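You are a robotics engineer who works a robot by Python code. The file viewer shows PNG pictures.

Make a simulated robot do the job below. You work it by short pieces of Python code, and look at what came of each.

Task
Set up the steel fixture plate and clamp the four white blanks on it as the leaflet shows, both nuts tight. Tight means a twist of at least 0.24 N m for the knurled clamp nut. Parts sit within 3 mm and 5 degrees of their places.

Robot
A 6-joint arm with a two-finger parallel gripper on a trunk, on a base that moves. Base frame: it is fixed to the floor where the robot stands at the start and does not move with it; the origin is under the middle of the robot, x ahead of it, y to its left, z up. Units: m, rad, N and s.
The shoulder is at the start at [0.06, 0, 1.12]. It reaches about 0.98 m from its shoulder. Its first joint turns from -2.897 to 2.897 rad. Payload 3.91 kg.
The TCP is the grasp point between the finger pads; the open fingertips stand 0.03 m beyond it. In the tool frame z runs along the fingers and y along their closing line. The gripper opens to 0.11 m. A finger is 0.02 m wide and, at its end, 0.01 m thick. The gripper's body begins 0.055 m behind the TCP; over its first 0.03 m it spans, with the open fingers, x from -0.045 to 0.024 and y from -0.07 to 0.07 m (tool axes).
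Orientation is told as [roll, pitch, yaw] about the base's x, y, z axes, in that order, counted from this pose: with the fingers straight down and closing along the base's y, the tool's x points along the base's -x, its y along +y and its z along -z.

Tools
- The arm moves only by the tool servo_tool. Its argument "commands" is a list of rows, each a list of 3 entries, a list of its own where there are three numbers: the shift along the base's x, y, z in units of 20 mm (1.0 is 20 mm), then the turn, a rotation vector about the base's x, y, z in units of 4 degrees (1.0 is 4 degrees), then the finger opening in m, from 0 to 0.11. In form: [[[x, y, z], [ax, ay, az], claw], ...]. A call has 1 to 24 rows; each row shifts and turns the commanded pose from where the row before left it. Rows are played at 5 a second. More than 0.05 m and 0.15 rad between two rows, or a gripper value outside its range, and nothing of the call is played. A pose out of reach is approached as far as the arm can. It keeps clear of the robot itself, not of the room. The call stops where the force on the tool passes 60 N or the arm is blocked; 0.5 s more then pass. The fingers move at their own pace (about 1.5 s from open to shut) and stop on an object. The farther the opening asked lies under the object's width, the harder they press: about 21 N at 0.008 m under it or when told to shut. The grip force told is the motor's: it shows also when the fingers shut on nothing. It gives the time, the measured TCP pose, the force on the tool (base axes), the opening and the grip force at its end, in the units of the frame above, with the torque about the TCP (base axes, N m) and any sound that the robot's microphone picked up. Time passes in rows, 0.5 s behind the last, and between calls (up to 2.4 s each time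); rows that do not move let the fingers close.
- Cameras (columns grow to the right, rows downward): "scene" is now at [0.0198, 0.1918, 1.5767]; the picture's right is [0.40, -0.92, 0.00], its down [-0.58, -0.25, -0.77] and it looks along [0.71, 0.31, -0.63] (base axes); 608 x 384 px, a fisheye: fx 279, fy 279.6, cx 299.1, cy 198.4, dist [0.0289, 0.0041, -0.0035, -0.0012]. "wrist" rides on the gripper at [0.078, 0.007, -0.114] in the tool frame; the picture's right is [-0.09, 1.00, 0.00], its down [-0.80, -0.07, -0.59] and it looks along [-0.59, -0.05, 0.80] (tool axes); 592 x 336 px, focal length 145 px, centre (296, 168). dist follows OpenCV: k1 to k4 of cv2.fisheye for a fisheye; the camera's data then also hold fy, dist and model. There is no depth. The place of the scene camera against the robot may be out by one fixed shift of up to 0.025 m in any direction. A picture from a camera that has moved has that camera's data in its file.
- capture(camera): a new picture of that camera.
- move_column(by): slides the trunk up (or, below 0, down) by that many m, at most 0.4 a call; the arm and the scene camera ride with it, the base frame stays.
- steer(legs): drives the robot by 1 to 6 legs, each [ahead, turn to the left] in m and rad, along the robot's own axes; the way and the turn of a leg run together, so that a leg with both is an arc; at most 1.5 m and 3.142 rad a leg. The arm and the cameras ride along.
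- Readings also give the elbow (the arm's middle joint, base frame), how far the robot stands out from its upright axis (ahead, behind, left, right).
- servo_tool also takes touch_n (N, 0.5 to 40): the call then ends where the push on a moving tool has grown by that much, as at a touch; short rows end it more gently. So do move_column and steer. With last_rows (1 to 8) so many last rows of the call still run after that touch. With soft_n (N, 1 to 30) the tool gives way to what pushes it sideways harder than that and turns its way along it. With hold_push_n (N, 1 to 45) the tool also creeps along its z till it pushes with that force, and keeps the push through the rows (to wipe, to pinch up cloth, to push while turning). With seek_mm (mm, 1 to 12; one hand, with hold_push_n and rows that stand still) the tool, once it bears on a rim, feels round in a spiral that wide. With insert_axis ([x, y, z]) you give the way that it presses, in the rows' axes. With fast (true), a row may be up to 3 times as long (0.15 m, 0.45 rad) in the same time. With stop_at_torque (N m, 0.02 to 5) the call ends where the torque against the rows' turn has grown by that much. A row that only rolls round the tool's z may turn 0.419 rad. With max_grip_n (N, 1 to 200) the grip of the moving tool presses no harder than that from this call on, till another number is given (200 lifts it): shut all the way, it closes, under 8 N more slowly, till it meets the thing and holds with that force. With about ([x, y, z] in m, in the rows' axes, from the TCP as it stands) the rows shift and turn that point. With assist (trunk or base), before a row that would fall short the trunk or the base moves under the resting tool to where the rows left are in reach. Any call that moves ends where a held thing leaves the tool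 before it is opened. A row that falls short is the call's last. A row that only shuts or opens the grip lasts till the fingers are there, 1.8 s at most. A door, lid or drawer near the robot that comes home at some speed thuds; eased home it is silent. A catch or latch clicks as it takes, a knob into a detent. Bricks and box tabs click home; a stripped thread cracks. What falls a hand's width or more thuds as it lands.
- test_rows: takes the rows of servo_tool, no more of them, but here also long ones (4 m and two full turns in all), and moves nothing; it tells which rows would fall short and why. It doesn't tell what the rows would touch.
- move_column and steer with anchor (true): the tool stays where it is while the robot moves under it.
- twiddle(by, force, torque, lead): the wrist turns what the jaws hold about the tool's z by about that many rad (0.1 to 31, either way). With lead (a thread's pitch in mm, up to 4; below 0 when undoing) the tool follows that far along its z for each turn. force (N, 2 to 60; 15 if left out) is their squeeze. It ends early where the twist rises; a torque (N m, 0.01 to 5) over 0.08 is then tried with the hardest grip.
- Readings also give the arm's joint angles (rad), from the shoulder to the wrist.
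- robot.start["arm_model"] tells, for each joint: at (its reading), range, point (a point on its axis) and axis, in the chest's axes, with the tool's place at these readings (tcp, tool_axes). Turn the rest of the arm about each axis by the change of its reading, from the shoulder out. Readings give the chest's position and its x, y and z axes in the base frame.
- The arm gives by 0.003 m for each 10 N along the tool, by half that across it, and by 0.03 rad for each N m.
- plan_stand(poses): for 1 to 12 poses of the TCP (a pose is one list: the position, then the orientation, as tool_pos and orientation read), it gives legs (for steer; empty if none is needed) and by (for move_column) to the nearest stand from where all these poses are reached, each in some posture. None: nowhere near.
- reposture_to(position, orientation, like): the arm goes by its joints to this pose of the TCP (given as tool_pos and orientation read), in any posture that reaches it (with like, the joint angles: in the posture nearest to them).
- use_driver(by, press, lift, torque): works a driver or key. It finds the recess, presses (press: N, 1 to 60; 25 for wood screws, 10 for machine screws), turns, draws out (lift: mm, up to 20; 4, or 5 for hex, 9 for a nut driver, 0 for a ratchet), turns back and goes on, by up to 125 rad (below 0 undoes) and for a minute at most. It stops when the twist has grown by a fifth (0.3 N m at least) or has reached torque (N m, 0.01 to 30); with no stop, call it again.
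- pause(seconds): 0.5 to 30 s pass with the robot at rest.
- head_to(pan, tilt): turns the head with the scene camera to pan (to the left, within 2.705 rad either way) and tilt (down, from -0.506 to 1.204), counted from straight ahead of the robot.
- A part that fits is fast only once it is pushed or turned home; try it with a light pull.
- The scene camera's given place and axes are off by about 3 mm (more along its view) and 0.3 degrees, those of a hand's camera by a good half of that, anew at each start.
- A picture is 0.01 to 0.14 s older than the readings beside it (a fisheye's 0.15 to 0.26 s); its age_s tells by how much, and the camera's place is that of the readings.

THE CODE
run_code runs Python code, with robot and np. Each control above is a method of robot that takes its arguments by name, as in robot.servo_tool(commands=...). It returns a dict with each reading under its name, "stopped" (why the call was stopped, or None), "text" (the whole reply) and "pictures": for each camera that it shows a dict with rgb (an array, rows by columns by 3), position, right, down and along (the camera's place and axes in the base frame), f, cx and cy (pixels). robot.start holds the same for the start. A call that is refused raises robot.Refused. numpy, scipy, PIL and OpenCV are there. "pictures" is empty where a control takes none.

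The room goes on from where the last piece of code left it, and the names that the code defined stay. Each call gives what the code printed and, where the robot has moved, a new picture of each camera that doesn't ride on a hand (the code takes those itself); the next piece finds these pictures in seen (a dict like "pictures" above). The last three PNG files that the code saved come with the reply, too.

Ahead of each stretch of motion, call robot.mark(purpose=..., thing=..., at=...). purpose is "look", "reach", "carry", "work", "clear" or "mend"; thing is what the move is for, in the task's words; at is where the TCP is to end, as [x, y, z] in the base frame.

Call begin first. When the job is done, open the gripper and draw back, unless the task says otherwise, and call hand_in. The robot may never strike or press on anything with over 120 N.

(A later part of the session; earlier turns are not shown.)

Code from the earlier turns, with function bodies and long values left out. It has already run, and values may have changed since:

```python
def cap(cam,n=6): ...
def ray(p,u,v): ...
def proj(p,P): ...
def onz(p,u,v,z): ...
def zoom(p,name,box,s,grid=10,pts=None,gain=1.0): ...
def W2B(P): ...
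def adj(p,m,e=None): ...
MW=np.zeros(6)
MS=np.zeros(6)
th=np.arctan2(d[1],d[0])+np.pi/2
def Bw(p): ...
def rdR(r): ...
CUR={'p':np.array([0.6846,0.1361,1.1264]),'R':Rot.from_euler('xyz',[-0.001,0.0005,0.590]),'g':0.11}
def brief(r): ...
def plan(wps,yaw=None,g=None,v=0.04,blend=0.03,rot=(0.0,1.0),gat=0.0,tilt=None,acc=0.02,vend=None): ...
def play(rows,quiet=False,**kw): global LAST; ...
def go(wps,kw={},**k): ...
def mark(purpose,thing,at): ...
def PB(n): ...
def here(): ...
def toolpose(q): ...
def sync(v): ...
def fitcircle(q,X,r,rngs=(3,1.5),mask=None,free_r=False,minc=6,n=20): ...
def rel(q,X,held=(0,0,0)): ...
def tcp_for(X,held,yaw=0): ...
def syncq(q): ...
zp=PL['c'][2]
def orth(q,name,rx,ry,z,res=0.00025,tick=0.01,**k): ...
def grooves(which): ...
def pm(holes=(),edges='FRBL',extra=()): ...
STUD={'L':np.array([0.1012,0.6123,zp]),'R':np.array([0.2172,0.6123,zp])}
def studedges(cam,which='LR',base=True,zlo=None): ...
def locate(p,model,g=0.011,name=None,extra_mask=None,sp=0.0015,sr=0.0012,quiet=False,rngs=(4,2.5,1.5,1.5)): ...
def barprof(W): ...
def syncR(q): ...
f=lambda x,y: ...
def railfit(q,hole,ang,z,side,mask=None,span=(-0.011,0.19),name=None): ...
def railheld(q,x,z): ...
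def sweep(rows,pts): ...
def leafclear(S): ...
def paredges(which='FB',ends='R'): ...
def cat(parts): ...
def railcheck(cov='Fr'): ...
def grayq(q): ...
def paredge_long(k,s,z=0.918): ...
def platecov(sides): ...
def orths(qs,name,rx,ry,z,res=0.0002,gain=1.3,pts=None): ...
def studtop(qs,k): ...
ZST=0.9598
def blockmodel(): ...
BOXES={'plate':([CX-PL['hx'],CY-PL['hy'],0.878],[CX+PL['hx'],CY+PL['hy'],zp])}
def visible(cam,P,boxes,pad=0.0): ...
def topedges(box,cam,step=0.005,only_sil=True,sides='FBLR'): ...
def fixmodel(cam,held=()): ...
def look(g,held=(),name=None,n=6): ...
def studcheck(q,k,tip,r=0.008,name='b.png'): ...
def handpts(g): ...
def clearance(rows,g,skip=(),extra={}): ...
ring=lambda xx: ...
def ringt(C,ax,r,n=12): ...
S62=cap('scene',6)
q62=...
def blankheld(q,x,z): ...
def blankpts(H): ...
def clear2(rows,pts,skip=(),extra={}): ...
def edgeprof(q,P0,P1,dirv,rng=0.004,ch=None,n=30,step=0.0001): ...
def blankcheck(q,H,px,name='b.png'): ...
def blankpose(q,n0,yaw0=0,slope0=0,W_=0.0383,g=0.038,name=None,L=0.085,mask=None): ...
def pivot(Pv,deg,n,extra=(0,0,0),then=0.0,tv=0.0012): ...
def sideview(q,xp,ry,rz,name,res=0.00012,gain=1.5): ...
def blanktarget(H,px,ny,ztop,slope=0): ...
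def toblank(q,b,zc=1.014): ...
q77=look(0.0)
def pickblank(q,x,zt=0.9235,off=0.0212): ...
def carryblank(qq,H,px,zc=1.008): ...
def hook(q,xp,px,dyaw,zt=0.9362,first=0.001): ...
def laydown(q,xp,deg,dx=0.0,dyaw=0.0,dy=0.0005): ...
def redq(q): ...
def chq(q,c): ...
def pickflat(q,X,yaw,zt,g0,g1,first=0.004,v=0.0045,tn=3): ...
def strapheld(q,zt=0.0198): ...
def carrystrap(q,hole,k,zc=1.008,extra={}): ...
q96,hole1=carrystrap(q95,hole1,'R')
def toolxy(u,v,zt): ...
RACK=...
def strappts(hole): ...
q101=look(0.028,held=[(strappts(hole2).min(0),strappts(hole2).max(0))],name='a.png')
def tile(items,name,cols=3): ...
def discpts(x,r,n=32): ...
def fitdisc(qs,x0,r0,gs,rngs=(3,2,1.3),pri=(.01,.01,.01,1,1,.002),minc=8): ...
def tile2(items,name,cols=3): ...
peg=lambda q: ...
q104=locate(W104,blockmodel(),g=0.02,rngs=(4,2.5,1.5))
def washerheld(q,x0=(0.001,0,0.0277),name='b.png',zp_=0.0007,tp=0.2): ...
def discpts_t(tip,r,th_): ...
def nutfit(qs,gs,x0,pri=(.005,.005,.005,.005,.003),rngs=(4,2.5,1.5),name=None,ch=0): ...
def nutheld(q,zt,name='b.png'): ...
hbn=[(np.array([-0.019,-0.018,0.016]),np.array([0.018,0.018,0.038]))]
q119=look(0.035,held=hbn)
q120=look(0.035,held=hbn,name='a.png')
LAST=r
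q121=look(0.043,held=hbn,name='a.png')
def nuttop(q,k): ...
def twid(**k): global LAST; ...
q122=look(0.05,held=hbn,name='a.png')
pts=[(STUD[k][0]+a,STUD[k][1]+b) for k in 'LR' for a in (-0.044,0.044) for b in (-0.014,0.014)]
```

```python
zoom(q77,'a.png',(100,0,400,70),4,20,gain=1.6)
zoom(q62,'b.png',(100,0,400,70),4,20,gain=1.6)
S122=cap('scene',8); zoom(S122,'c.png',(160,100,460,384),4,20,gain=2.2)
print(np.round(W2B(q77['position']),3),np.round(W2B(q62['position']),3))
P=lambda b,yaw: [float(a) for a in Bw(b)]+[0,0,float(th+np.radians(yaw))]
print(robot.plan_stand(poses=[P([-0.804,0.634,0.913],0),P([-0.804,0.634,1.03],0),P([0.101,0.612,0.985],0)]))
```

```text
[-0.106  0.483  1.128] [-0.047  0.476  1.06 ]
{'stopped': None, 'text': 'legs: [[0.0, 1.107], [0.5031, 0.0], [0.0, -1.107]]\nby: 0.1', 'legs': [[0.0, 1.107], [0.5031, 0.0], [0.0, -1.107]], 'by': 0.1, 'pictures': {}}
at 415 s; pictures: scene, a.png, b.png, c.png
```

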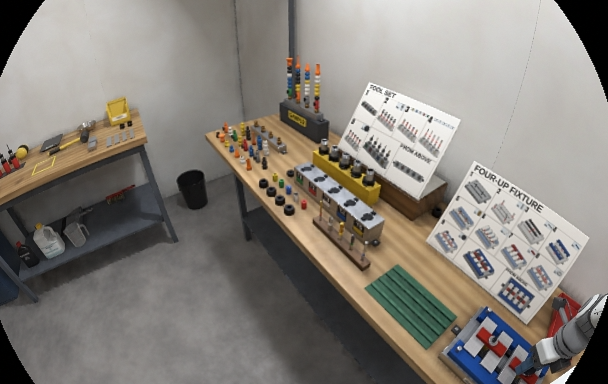

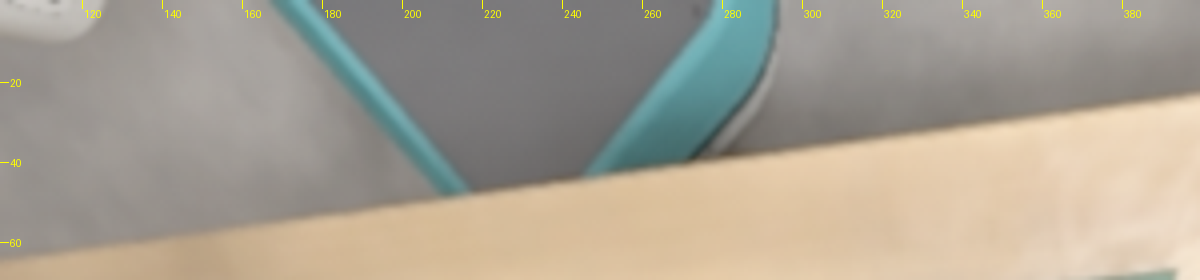

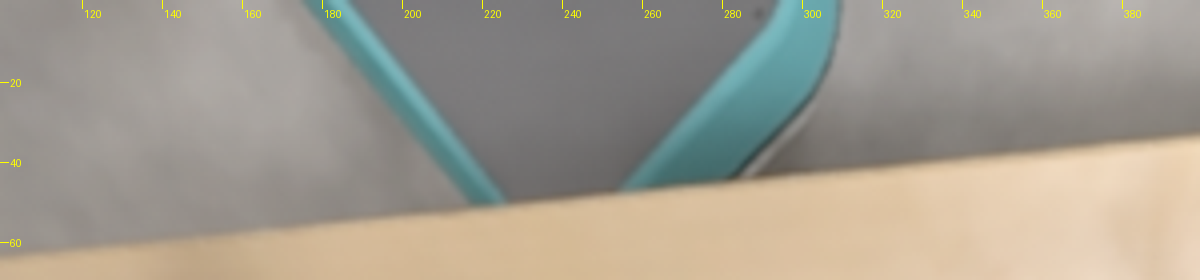

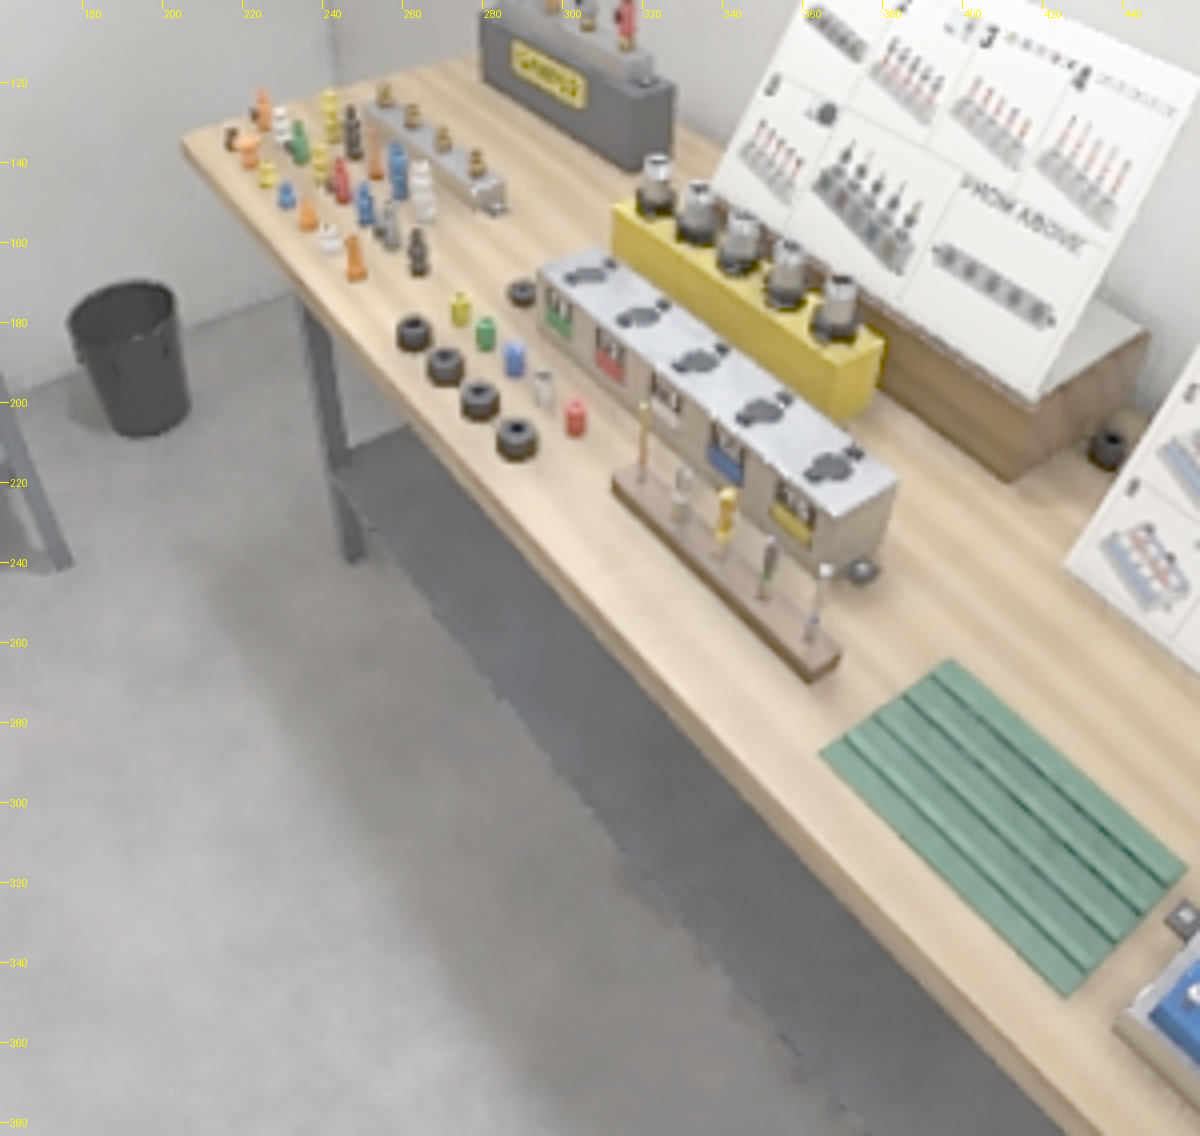

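```python
leg=W2B(onz(S122,247,239.5,0.0)); print('leg foot',np.round(leg,3))
for z in (0.15,0.2,0.25,0.3): print(z,[np.round(W2B(onz(S122,u,v,z))[:2],3).tolist() for u,v in ((242,220),(285,274),(330,328),(372,380))])
print('bench edge',[np.round(W2B(onz(S122,u,v,0.878))[:2],3).tolist() for u,v in ((205,135),(280,217),(360,305),(434,378))])
def tri2(obs):
    A=np.zeros((3,3)); b=np.zeros(3)
    for q,u,v in obs:
        d=ray(q,u,v); d/=np.linalg.norm(d); M=np.eye(3)-np.outer(d,d); A+=M; b+=M@np.array(q['position'])
    X=np.linalg.solve(A,b); return np.round(W2B(X),3),[np.round(proj(q,X)-[u,v],1).tolist() for q,u,v in obs]
print('chest corner',tri2([(q96,398,130),(q101,418.5,76)]))
print('base corner',tri2([(q77,290,15),(q62,305,17)]))
for z in (0.2,0.25,0.3): print(z,np.round(W2B(onz(q77,290,15,z)),3),np.round(W2B(onz(q62,305,17,z)),3))
XA=W2B(onz(S122,290.5,171.5,0.8975)); print('nut A',np.round(XA*1000), 'nut1 check from S62',np.round(W2B(onz(S62,455.7,278.2,0.8975))*1000))
print([ (k,np.round(PB(k)*1000)) for k in ('rkFLt','rkBLt','rkFRt','rkBRt','nutA')] )
```

```text
leg foot [-1.356  0.578  0.   ]
0.15 [[-1.411, 0.586], [-0.85, 0.596], [-0.426, 0.599], [-0.082, 0.586]]
0.2 [[-1.359, 0.569], [-0.819, 0.578], [-0.41, 0.582], [-0.08, 0.569]]
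0.25 [[-1.308, 0.552], [-0.788, 0.561], [-0.395, 0.564], [-0.077, 0.552]]
0.3 [[-1.256, 0.535], [-0.757, 0.544], [-0.38, 0.547], [-0.074, 0.535]]
bench edge [[-1.365, 0.443], [-0.601, 0.45], [-0.207, 0.445], [0.052, 0.449]]
chest corner (array([0.133, 0.366, 0.769]), [[0.9, 0.1], [-1.1, 0.0]])
base corner (array([-0.104,  0.332,  0.189]), [[-0.0, -0.2], [0.0, 0.2]])
0.2 [-0.104  0.334  0.2  ] [-0.103  0.333  0.2  ]
0.25 [-0.104  0.342  0.25 ] [-0.1    0.341  0.25 ]
0.3 [-0.104  0.35   0.3  ] [-0.096  0.35   0.3  ]
nut A [-783.  610.  898.] nut1 check from S62 [-85. 708. 898.]
[('rkFLt', array([-758.,  618.,  949.])), ('rkBLt', array([-769.,  702.,  939.])), ('rkFRt', array([-357.,  616.,  953.])), ('rkBRt', array([-357.,  688.,  954.])), ('nutA', array([-805.,  633.,  897.]))]
at 415 s; pictures: none, as the robot has not moved
```

```python
c0=np.array([0.1613,0.2116]); hd=1.125-th; fw=np.array([-np.sin(hd),np.cos(hd)]); lf=np.array([-np.cos(hd),-np.sin(hd)])
def rb(f,l,z): return Bw([*(c0+f*fw+l*lf),z])
def grid_(z): return np.array([rb(f,l,z) for f in (0.10,0.15,0.2) for l in np.arange(-0.25,0.251,0.05)])
zoom(q122,'a.png',(0,100,300,260),4,20,pts=proj(q122,grid_(0.85)))
zoom(q101,'b.png',(380,0,592,220),4,20,pts=proj(q101,grid_(0.85)))
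zoom(q104,'c.png',(420,40,592,336),3.5,20)
```

```text
at 415 s; pictures: a.png, b.png, c.png
```

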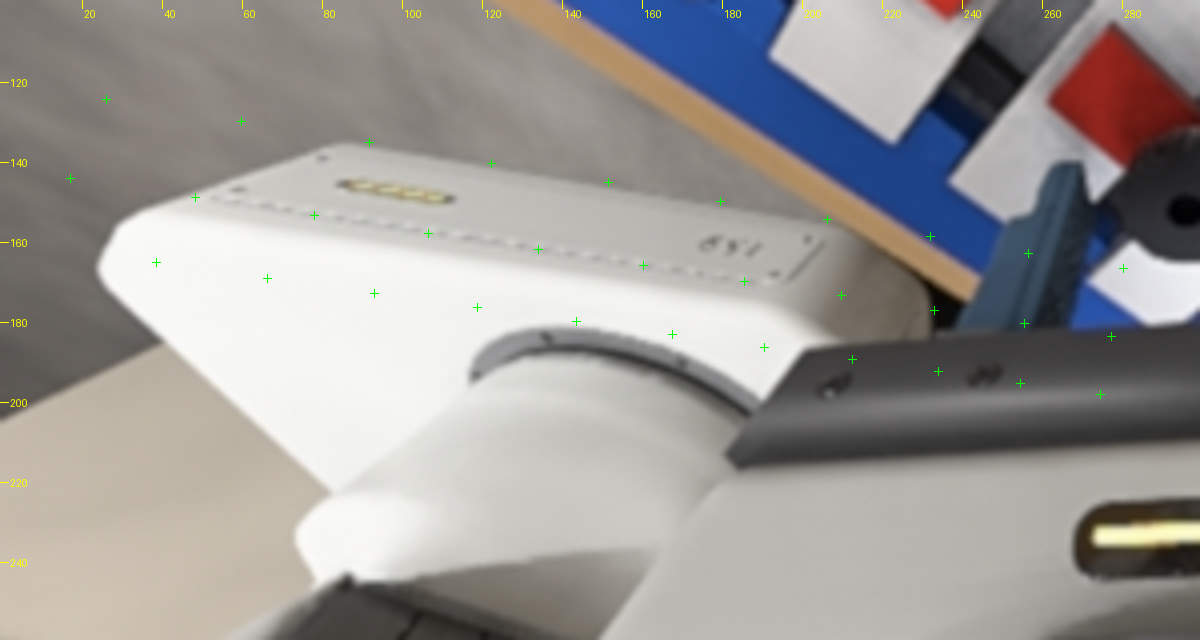

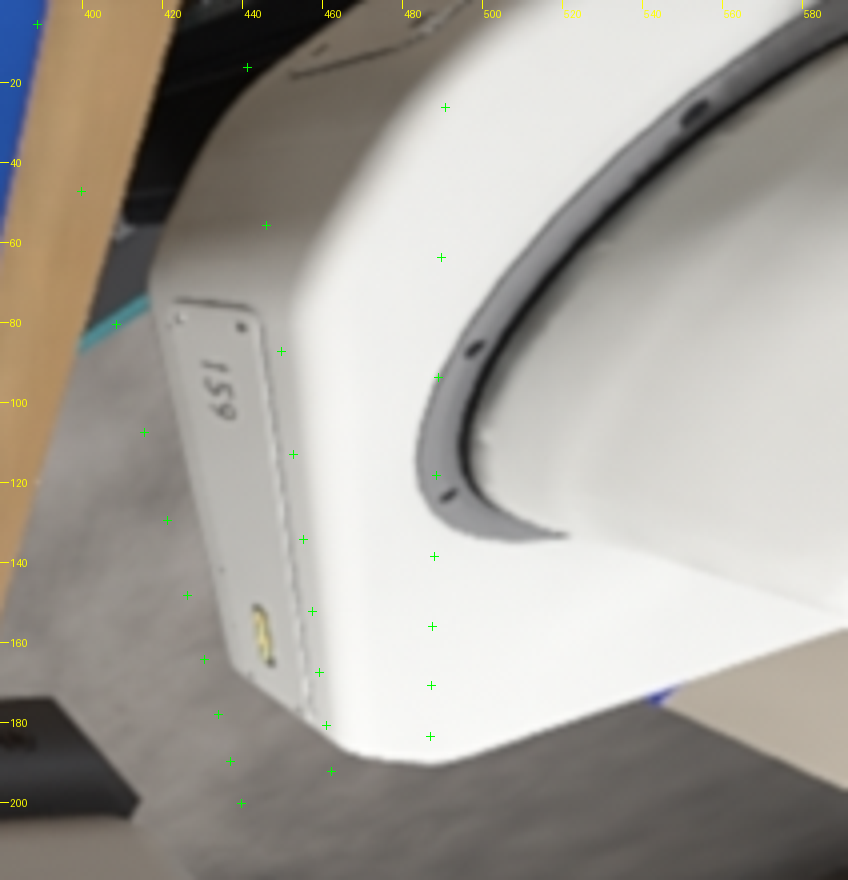

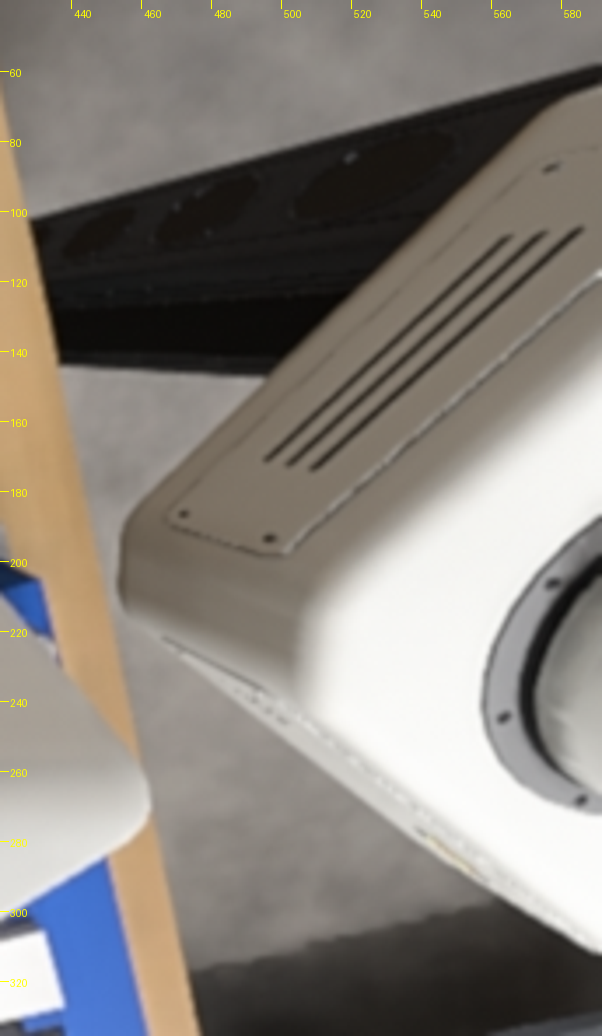

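```python
BOXES['nutR']=([0.1997,0.5947,0.948],[0.2347,0.6297,0.969])
syncq(q122); syncR(q122); h=here()
mark('clear','knurled clamp nut',[h[0],h[1],1.07])
go([[h[0],h[1],1.07]],yaw=-140,g=0.047,gat=0.4,v=0.035,rot=(0.35,1))
mark('reach','knurled clamp nut',[-0.538,0.498,1.07])
r=robot.steer(legs=[[0.0,0.965],[0.40,0.0]]); LAST=r; print(r['text'])
CUR['p']=np.array(r['tool_pos']); CUR['R']=rdR(r); brief(r)
S123=cap('scene',6); W123=cap('wrist',6)
zoom(S123,'a.png',(0,0,608,384),2,50); zoom(W123,'b.png',(0,0,592,336),2,50,pts=proj(adj(W123,MW),np.array([Bw(PB(k)) for k in ('rkFRt','rkBRt','c1','c2','c3','c4','c5','cbFRt')])))
```

```text
t 416.2 stop: None | tcp B [ 214.1  612.5 1070.4] cmd [ 216.4  612.3 1070. ] rpy [ 6.0000e-02  1.7000e-01 -1.3989e+02] F(B) [ 0.  -0.1 -0.2] T(B) [ 0.01  0.01 -0.01] w 0.0462 gf 0.0
   > joints allow a turn about the tool's z of: [0.698, -5.236]
t: 421.8
tool_pos: [0.1319, 0.7189, 1.0714]
orientation: [0.003, 0.001, -0.92]
force: [-0.9, -0.9, -0.4]
wrist_torque: [0.01, 0.04, 0.02]
gripper_width: 0.0462
grip_force: 0.2
joint angles: [0.796, -0.009, 0.0, 2.171, 0.0, 0.977, 2.208]
elbow: [0.044, 0.4044, 1.4513]
trunk travel left (down, up): [-0.475, 0.135]
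robot x, y, heading: [0.0609, 0.3229, 2.083]
stands out: [0.415, 0.26, 0.273, 0.318]
chest position: [0.061, 0.3185, 1.0493]
chest axes: [[-0.4925, 0.8703, 0.0003], [-0.8703, -0.4925, 0.0], [0.0002, -0.0002, 1.0]]
head pan, tilt: [0.41, 0.684]
t 421.8 stop: None | tcp B [-538.8  493.9 1071.4] cmd [-538.8  493.9 1071.4] rpy [ 1.700e-01  6.000e-02 -8.483e+01] F(B) [ 0.3 -1.2 -0.4] T(B) [-0.03  0.03  0.02] w 0.0462 gf 0.2
at 422 s; pictures: scene, a.png, b.png
```

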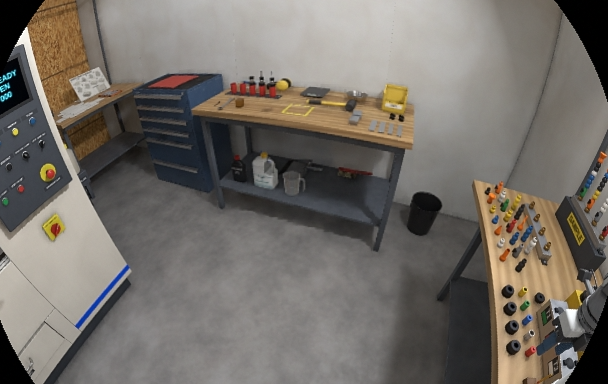

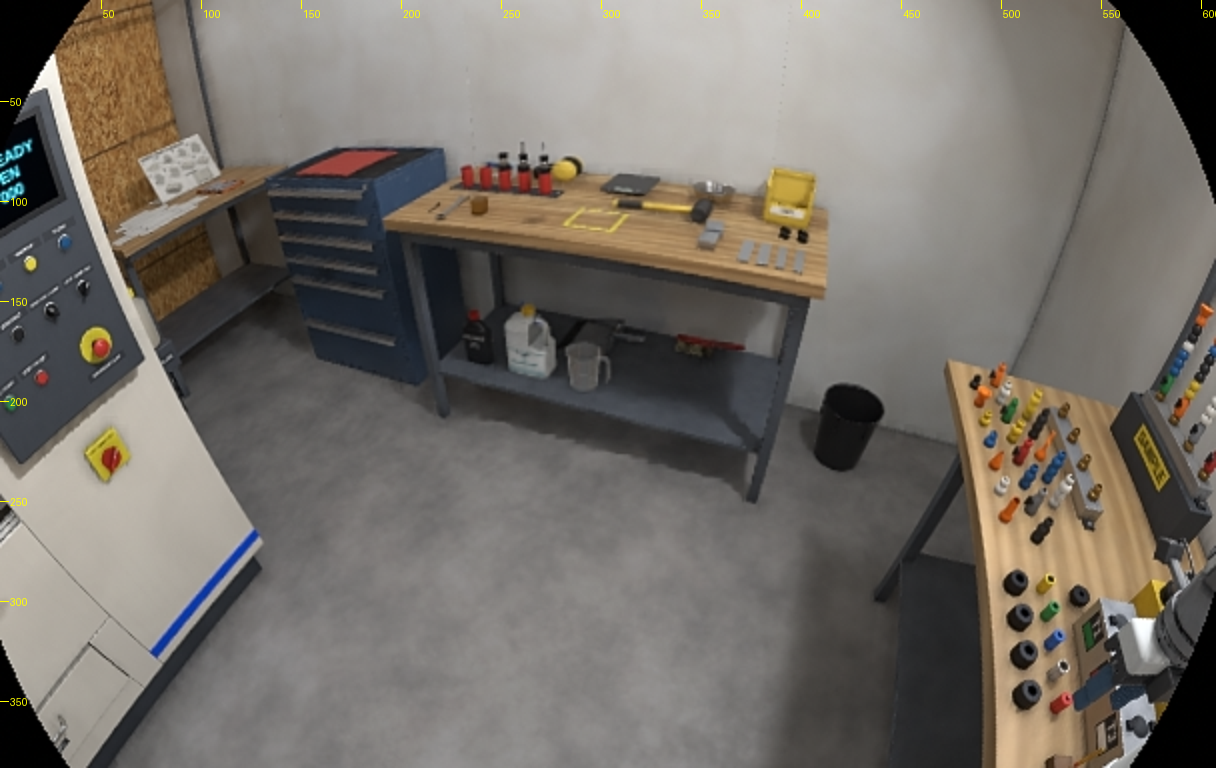

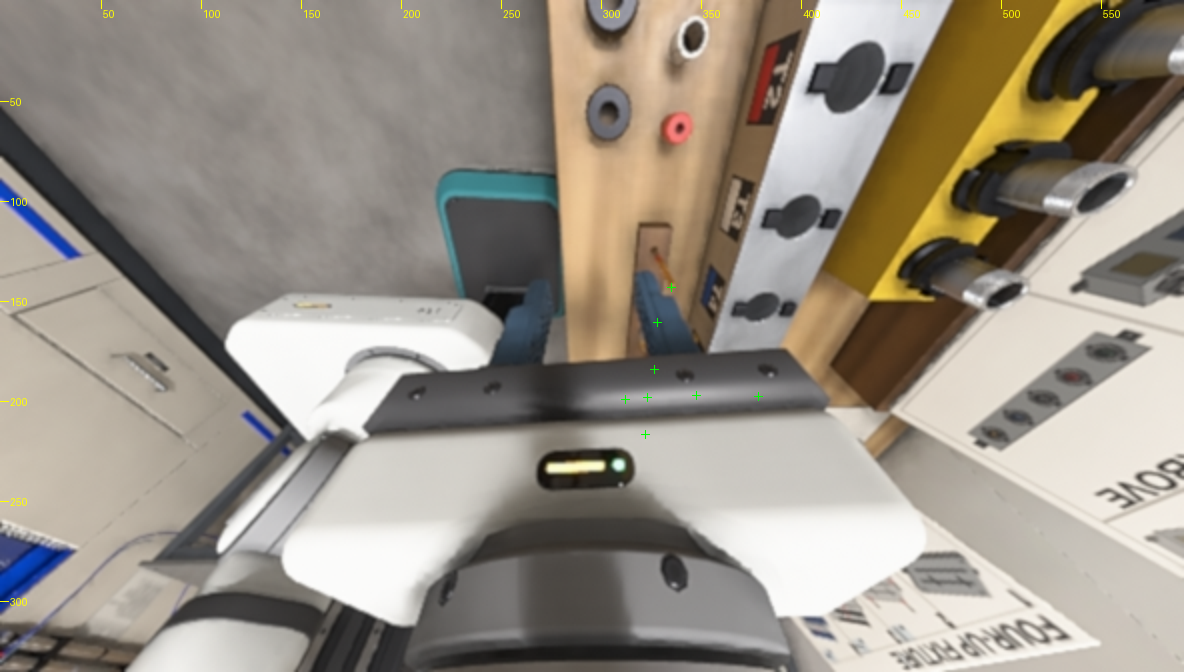

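```python
zoom(S123,'a.png',(490,270,570,330),14,10,gain=1.6)
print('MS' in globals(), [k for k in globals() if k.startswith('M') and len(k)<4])
if 'MS' in globals():
    print(tri2([(adj(S123,MS),540.0,296.7),(adj(S122,MS),290.5,171.5)]), np.round(W2B(onz(adj(S123,MS),540,296.7,0.8975))*1000))
q123=adj(W123,MW)
print('rack front top edge',[np.round(W2B(onz(q123,u,v,0.954))*1000).tolist() for u,v in ((417,0),(385,97),(358,170))])
print('yellow rack',[np.round(W2B(onz(q123,u,v,0.878))*1000).tolist() for u,v in ((411,135),(470,10))])
syncq(q123); syncR(q123); h=here(); gp=[-0.805,0.633]
RACK2={'rack':([-0.766,0.612,0.878],[-0.355,0.695,0.955]),'keys':([-0.735,0.62,0.878],[-0.385,0.69,0.967]),'tab':([-0.785,0.640,0.878],[-0.76,0.670,0.890]),'yellow':([-0.86,0.75,0.878],[-0.45,0.83,1.08]),'collets':([-0.80,0.47,0.878],[-0.58,0.575,0.915])}
rows=plan([[gp[0]+0.02,gp[1]-0.01,1.045],[gp[0],gp[1],0.99],[gp[0],gp[1],0.939]],yaw=-90,g=0.047,v=0.04,blend=0.03)
c=clearance(rows,0.047,extra=RACK2); print(len(rows)); print(robot.test_rows(commands=rows+[[[0,0,-1.4],[0,0,0],0.047]])['text'])
```

```text
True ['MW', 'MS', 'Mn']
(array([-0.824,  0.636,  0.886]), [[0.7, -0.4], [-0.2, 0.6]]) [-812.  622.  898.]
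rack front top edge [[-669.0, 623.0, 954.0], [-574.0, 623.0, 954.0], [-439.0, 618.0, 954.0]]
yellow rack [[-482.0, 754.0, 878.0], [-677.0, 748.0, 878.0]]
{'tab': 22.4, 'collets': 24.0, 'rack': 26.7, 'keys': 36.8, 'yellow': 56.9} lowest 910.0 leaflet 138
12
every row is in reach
at 422 s; pictures: scene, a.png
```

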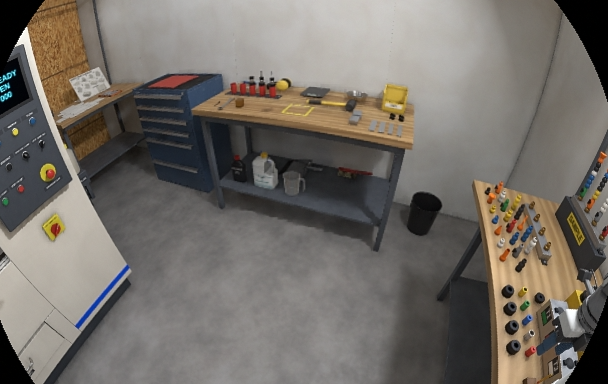

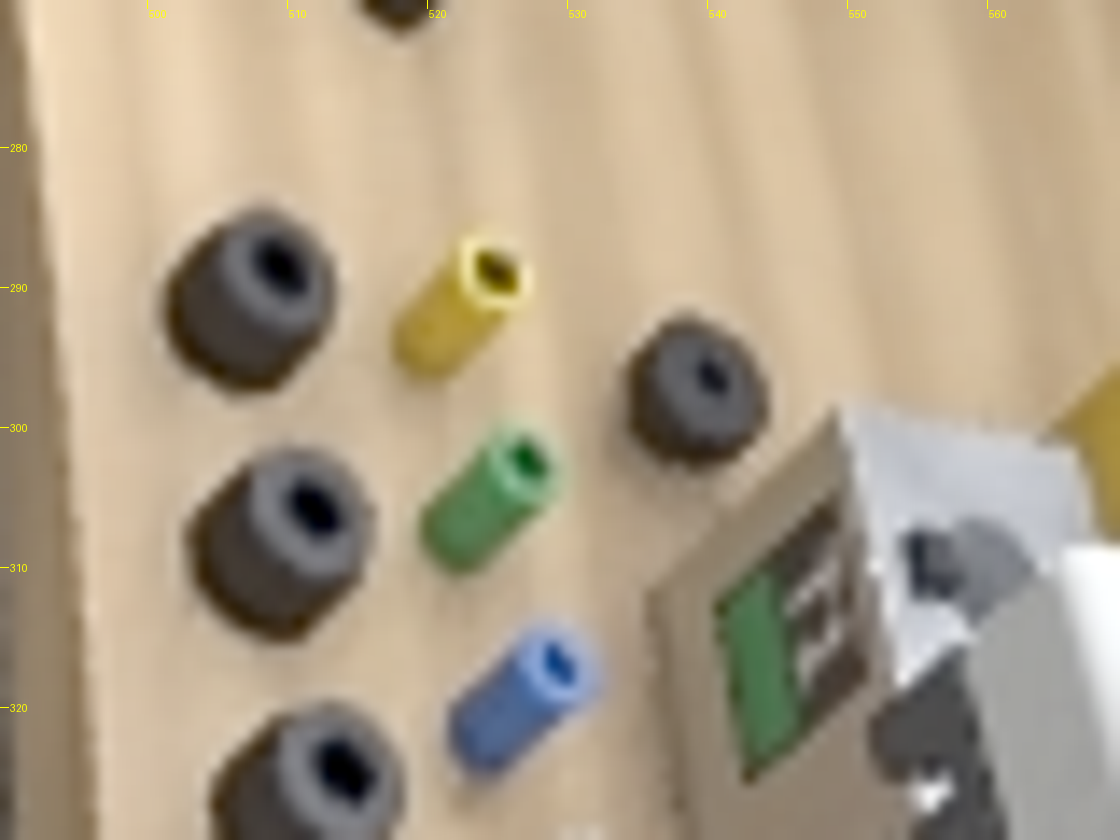

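```python
print('rack corner by scene',np.round(W2B(onz(adj(S123,MS),549.5,299,0.954))*1000))
gp=[-0.808,0.633]
rows=plan([[gp[0]+0.02,gp[1]-0.01,1.045],[gp[0],gp[1],0.99],[gp[0],gp[1],0.945]],yaw=-90,g=0.047,v=0.04,blend=0.03)
mark('reach','knurled clamp nut',[gp[0],gp[1],0.913]); play(rows)
W124=cap('wrist',6); q124=adj(W124,MW); t,R=toolpose(q124); print(np.round(W2B(t)*1000,1))
zoom(q124,'a.png',(0,0,592,336),2,50); zoom(q124,'b.png',(255,105,340,180),12,10,gain=1.6)
```

```text
rack corner by scene [-762.  606.  954.]
t 424.5 stop: None | tcp B [-806.8  634.   944.4] cmd [-808.  633.  945.] rpy [-6.000e-02  6.000e-02 -8.964e+01] F(B) [0.3 0.5 0.6] T(B) [0.02 0.02 0.01] w 0.0462 gf 0.1
   > joints allow a turn about the tool's z of: [0.524, -5.411]
[-805.3  633.4  945. ]
at 425 s; pictures: scene, a.png, b.png
```

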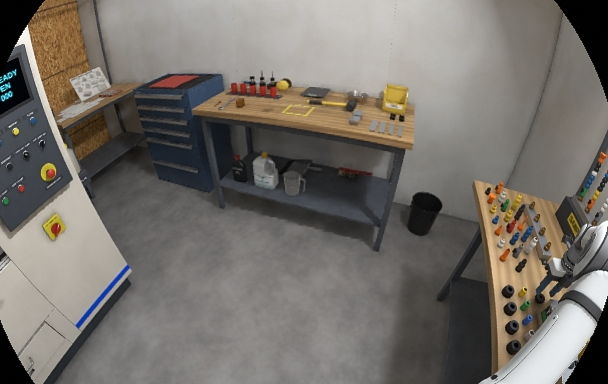

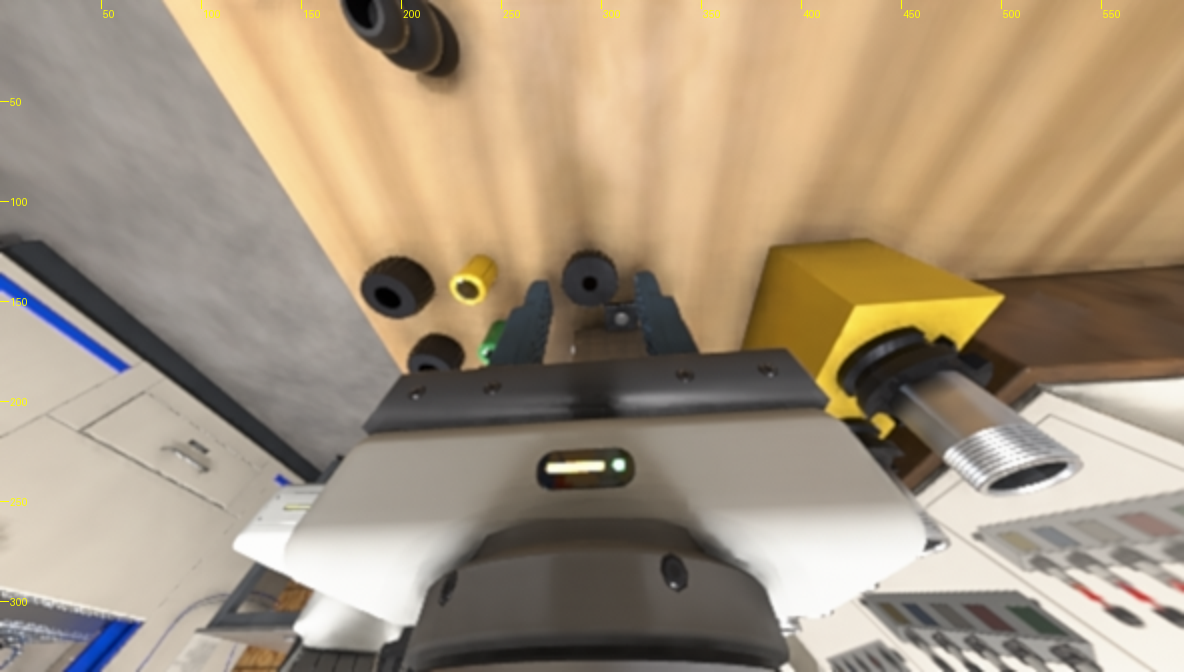

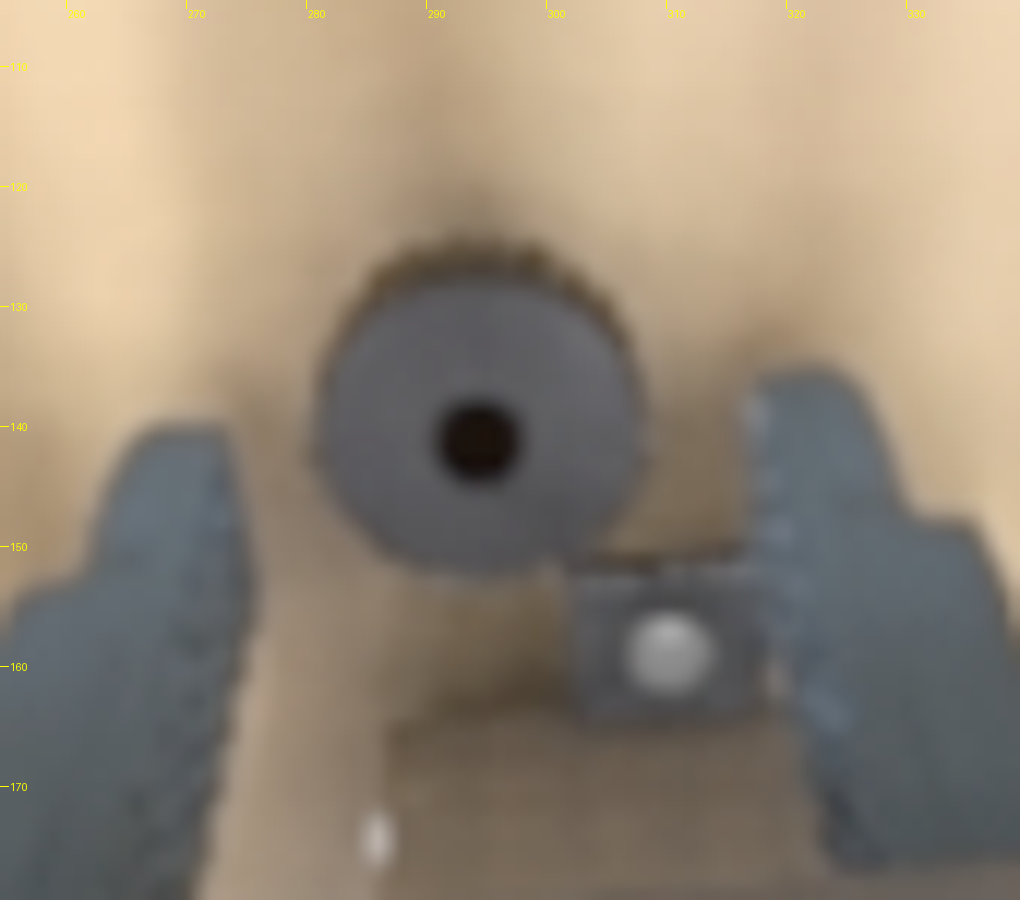

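```python
Xh,rh,E=fitcircle(chq(q124,0),onz(q124,294.5,141.4,0.8975),0.0044,rngs=(2,1.2),free_r=True); print('hole',np.round(W2B(Xh)*1000,2),rh*2000)
tab=W2B(onz(q124,310,151,0.880)); re=W2B(onz(q124,292,164,0.878)); print('tab edge',np.round(tab*1000,1),'rack end',np.round(re*1000,1))
assert tab[0]>W2B(Xh)[0]+0.014 and re[0]>W2B(Xh)[0]+0.03
r=pickflat(q124,W2B(Xh),-90,0.9135,0.031,0.037,first=0.004,v=0.005,tn=4)
W125=cap('wrist',6); q125=adj(W125,MW); t,R=toolpose(q125); print(np.round(W2B(t)*1000,1))
nh=nutheld(q125,t[2]-0.8975)
```

```text
hole [-802.61  631.14  897.5 ] 9.22363940323857
tab edge [-777.2  651.1  880. ] rack end [-755.4  623.1  878. ]
t 426.4 stop: None | tcp B [-806.6  631.9  914.1] cmd [-802.6  631.1  913.5] rpy [-1.70e-01 -6.00e-02 -9.01e+01] F(B) [ 0.1  0.3 -0.2] T(B) [-0.03 -0.01 -0.02] w 0.0462 gf 0.1
   > joints allow a turn about the tool's z of: [0.524, -5.411]
t 427.4 stop: None | tcp B [-806.8  632.1  914.4] cmd [-802.6  631.1  913.5] rpy [-1.70e-01 -6.00e-02 -9.01e+01] F(B) [ 0.4 -0.3  1.1] T(B) [-0.04  0.01  0.01] w 0.0352 gf 21.4
   > mean force: [0.17, -0.54, 0.41]
   > joints allow a turn about the tool's z of: [0.524, -5.411]
[-803.8  632.   915.1]
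hole in tool [-1.65 -0.17 17.64] dia 9.63
at 427 s; pictures: scene, b.png
```

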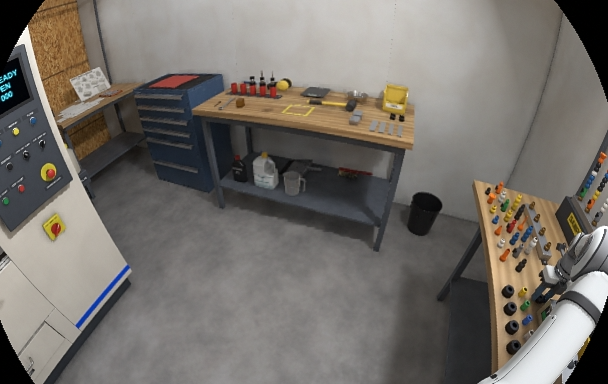

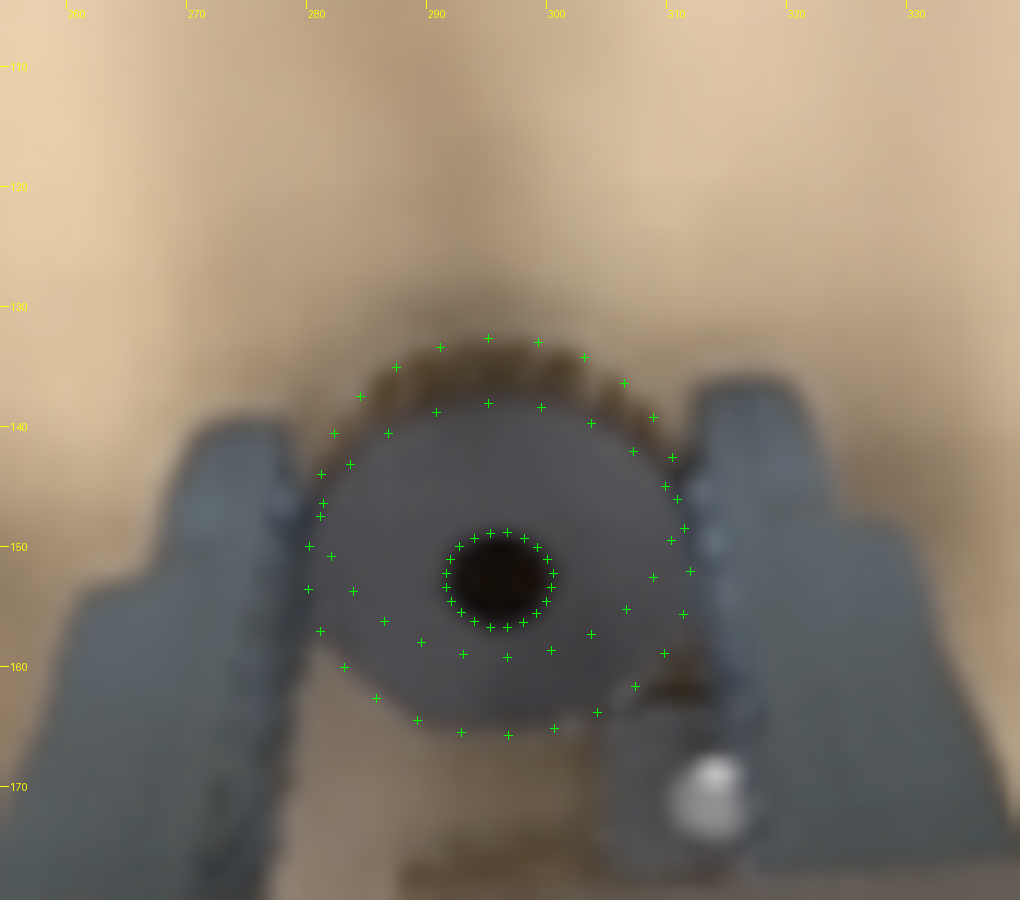

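```python
ntip=np.array([-0.0015,-0.0001,0.0365])
T=tcp_for(Bw(STUD['L']+[0,0,ZST-zp+0.006]),ntip,0); syncq(q125); syncR(q125); h=here()
rows=plan([[h[0],h[1],1.035],[-0.35,0.615,1.04],[T[0],T[1],1.035],T],yaw=0,v=0.05,blend=0.04,acc=0.011,rot=(0.2,0.85))
EX={**RACK2,'cutters':RACK['cutters']}
c=min(clearance(rows,0.035,extra=EX),clear2(rows,discpts_t(ntip,0.0175,0.0195),extra=EX)); print(len(rows),np.round(T*1000,1))
half=len(rows)//2
merged=[[list(np.sum([r_[0] for r_ in rows[i:i+2]],0)),list(np.sum([r_[1] for r_ in rows[i:i+2]],0)),0.0] for i in range(0,len(rows),2)]
tr=robot.test_rows(commands=[[[float(a) for a in m[0]],[float(a) for a in m[1]],0.0] for m in merged])['text']; print(tr)
print(max(np.linalg.norm(r_[0])*0.02 for r_ in rows))
```

```text
{'tab': 8.7, 'rack': 17.0, 'studL': 19.0, 'collets': 23.7, 'keys': 24.3} lowest 888.0 leaflet 133
held {'tab': 3.1, 'studL': 6.0, 'washL': 17.8, 'rack': 18.1, 'strapL': 21.1}
25 [ 101.   610.8 1002.3]
every row is in reach
0.04953493681326844
at 427 s; pictures: scene
```

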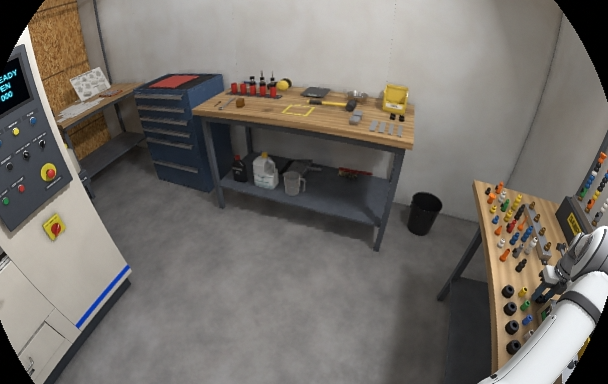

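```python
rows=plan([[h[0],h[1],1.035],[-0.35,0.615,1.04],[-0.06,0.611,1.025]],yaw=0,v=0.043,blend=0.04,acc=0.011,rot=(0.2,0.95))
c=min(clearance(rows,0.035,extra=EX),clear2(rows,discpts_t(ntip,0.0175,0.0195),extra=EX)); print(len(rows)); assert len(rows)<=24
mark('carry','knurled clamp nut',[T[0],T[1],0.993]); r=play(rows); assert not r['stopped']
W126=cap('wrist',8); q126=locate(grayq(W126),fixmodel(adj(W126,MW)['position'],[]),g=0.035,name='a.png',sp=0.004,sr=0.003,rngs=(6,4,2.5,1.5,1.2)); q126['rgb']=W126['rgb']
sideview(q126,0.2172,(0.575,0.665),(0.925,0.98),'b.png',res=0.00008,gain=1.8)
nh2=nutheld(q126,nh[2],name='c.png')
```

```text
{'tab': 8.7, 'rack': 17.0, 'collets': 23.7, 'keys': 24.3, 'cutters': 38.4} lowest 887.9 leaflet 133
held {'tab': 3.1, 'rack': 18.4, 'keys': 31.7, 'cutters': 37.8, 'collets': 39.5}
24
t 432.6 stop: None | tcp B [ -60.4  612.5 1021.9] cmd [ -60.  611. 1025.] rpy [ 0.06 -0.11 -0.03] F(B) [ 0.3  0.5 -0.8] T(B) [ 0.03 -0.02  0.02] w 0.0352 gf 21.1
   > joints allow a turn about the tool's z of: [3.491, -2.443]
edges 225 rms px 0.29 corr [ 1.6 -0.2 -0.4 -0.8  2.5  2.4 -0. ] tool [ -58.4  611.5 1022.3] [ 0.2   0.06 -0.07]
hole in tool [-1.77 -0.06 17.64] dia 9.35
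at 433 s; pictures: scene, a.png, b.png, c.png
```

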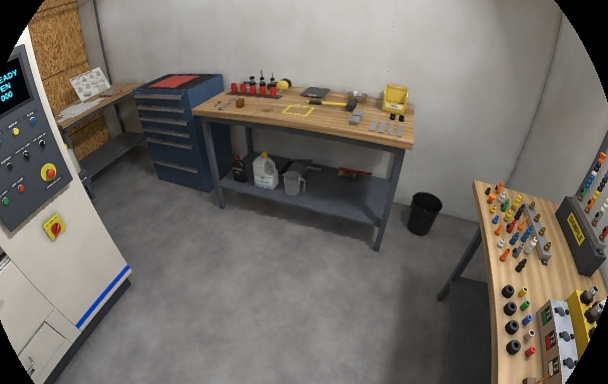

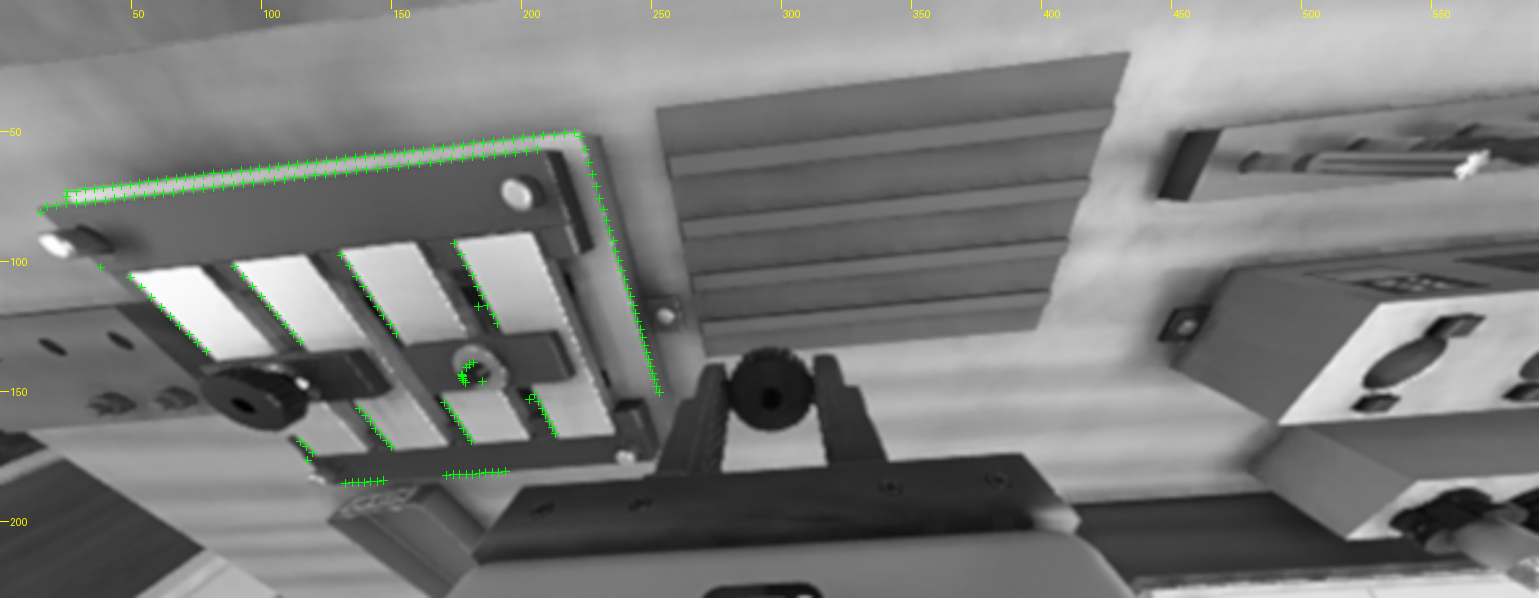

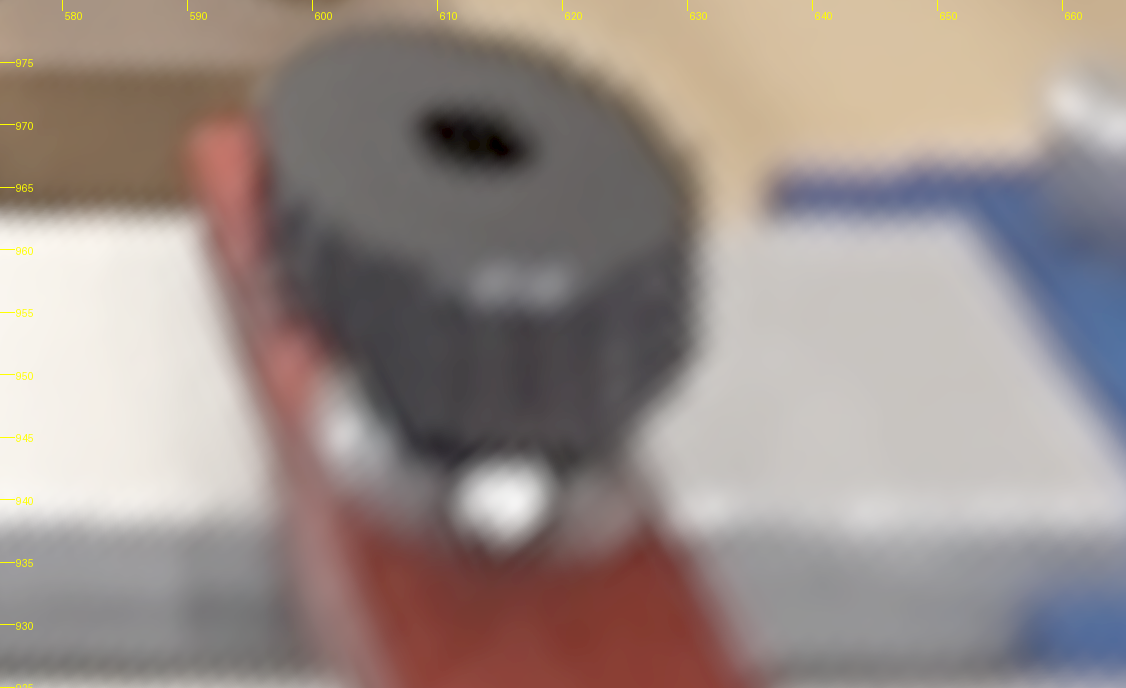

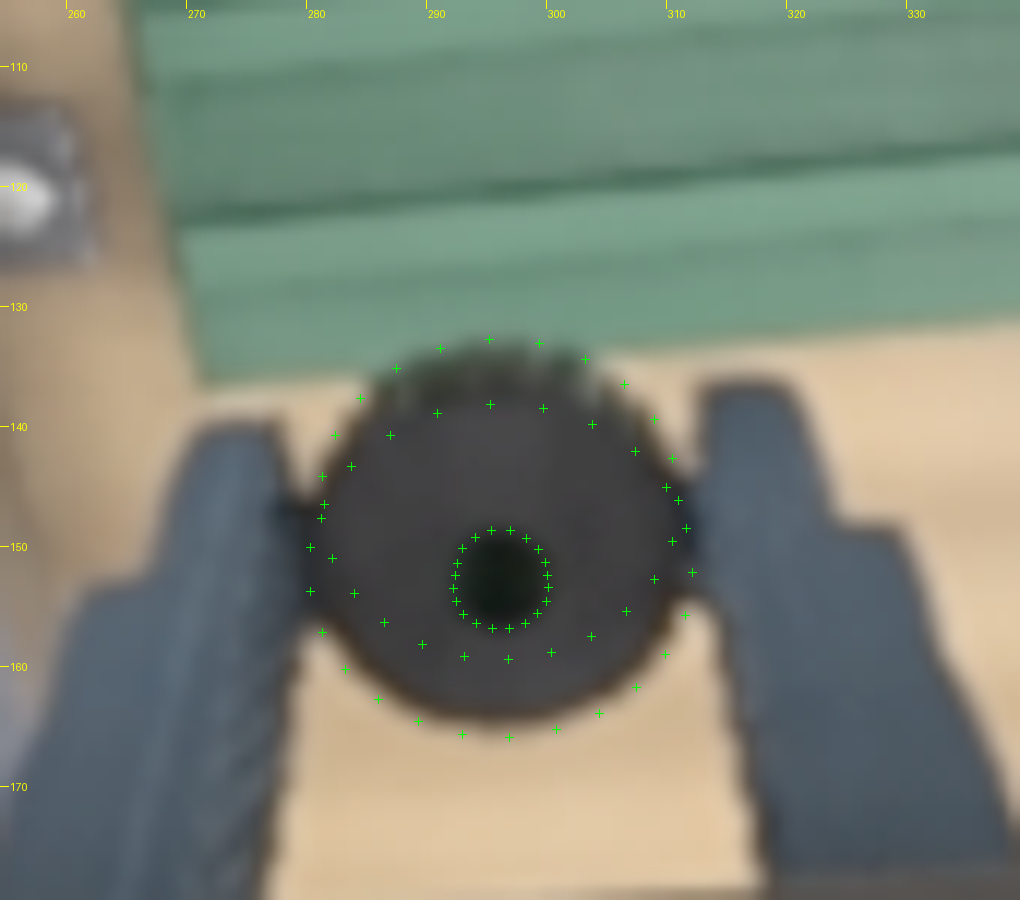

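```python
syncq(q126); syncR(q126); h=here()
ntip=np.array([-0.0017,-0.0001,0.0365]); T=tcp_for(Bw(STUD['L']+[0,0,ZST-zp+0.005]),ntip,0)
rows=plan([[T[0],T[1],1.022],T],yaw=0,v=0.035,blend=0.015,acc=0.011)
c=min(clearance(rows,0.035),clear2(rows,discpts_t(ntip,0.0175,0.0195))); assert c>0.003
r=play(rows); assert not r['stopped']
q127=look(0.035,held=hbn,name='a.png'); nh2=nutheld(q127,nh[2])
print('shift needed',np.round(rel(q127,Bw(STUD['L']+[0,0,ZST-zp]),ntip)*1000,2))
```

```text
{'studL': 18.3, 'washL': 24.7, 'strapL': 27.6, 'blank2': 39.6, 'blank1': 39.6} lowest 972.3 leaflet 219
held {'studL': 5.0, 'washL': 16.8, 'strapL': 20.1, 'blank2': 32.1, 'blank1': 32.1}
t 434.6 stop: None | tcp B [  97.9  611.9 1002.1] cmd [ 101.   610.6 1001.3] rpy [ 0.06 -0.06 -0.03] F(B) [ 0.6  0.4 -1.4] T(B) [ 0.01 -0.02 -0.02] w 0.0352 gf 21.0
   > joints allow a turn about the tool's z of: [3.665, -2.094]
edges 200 rms px 0.22 corr [ 0.1 -0.5 -0.  -0.5  0.2  0.7 -0.2] tool [ 100.3  611.8 1001.4] [ 0.13 -0.09 -0.12]
hole in tool [-1.68 -0.37 17.64] dia 10.02
shift needed [ 0.8  -1.27 -5.09]
at 435 s; pictures: scene, a.png, b.png
```

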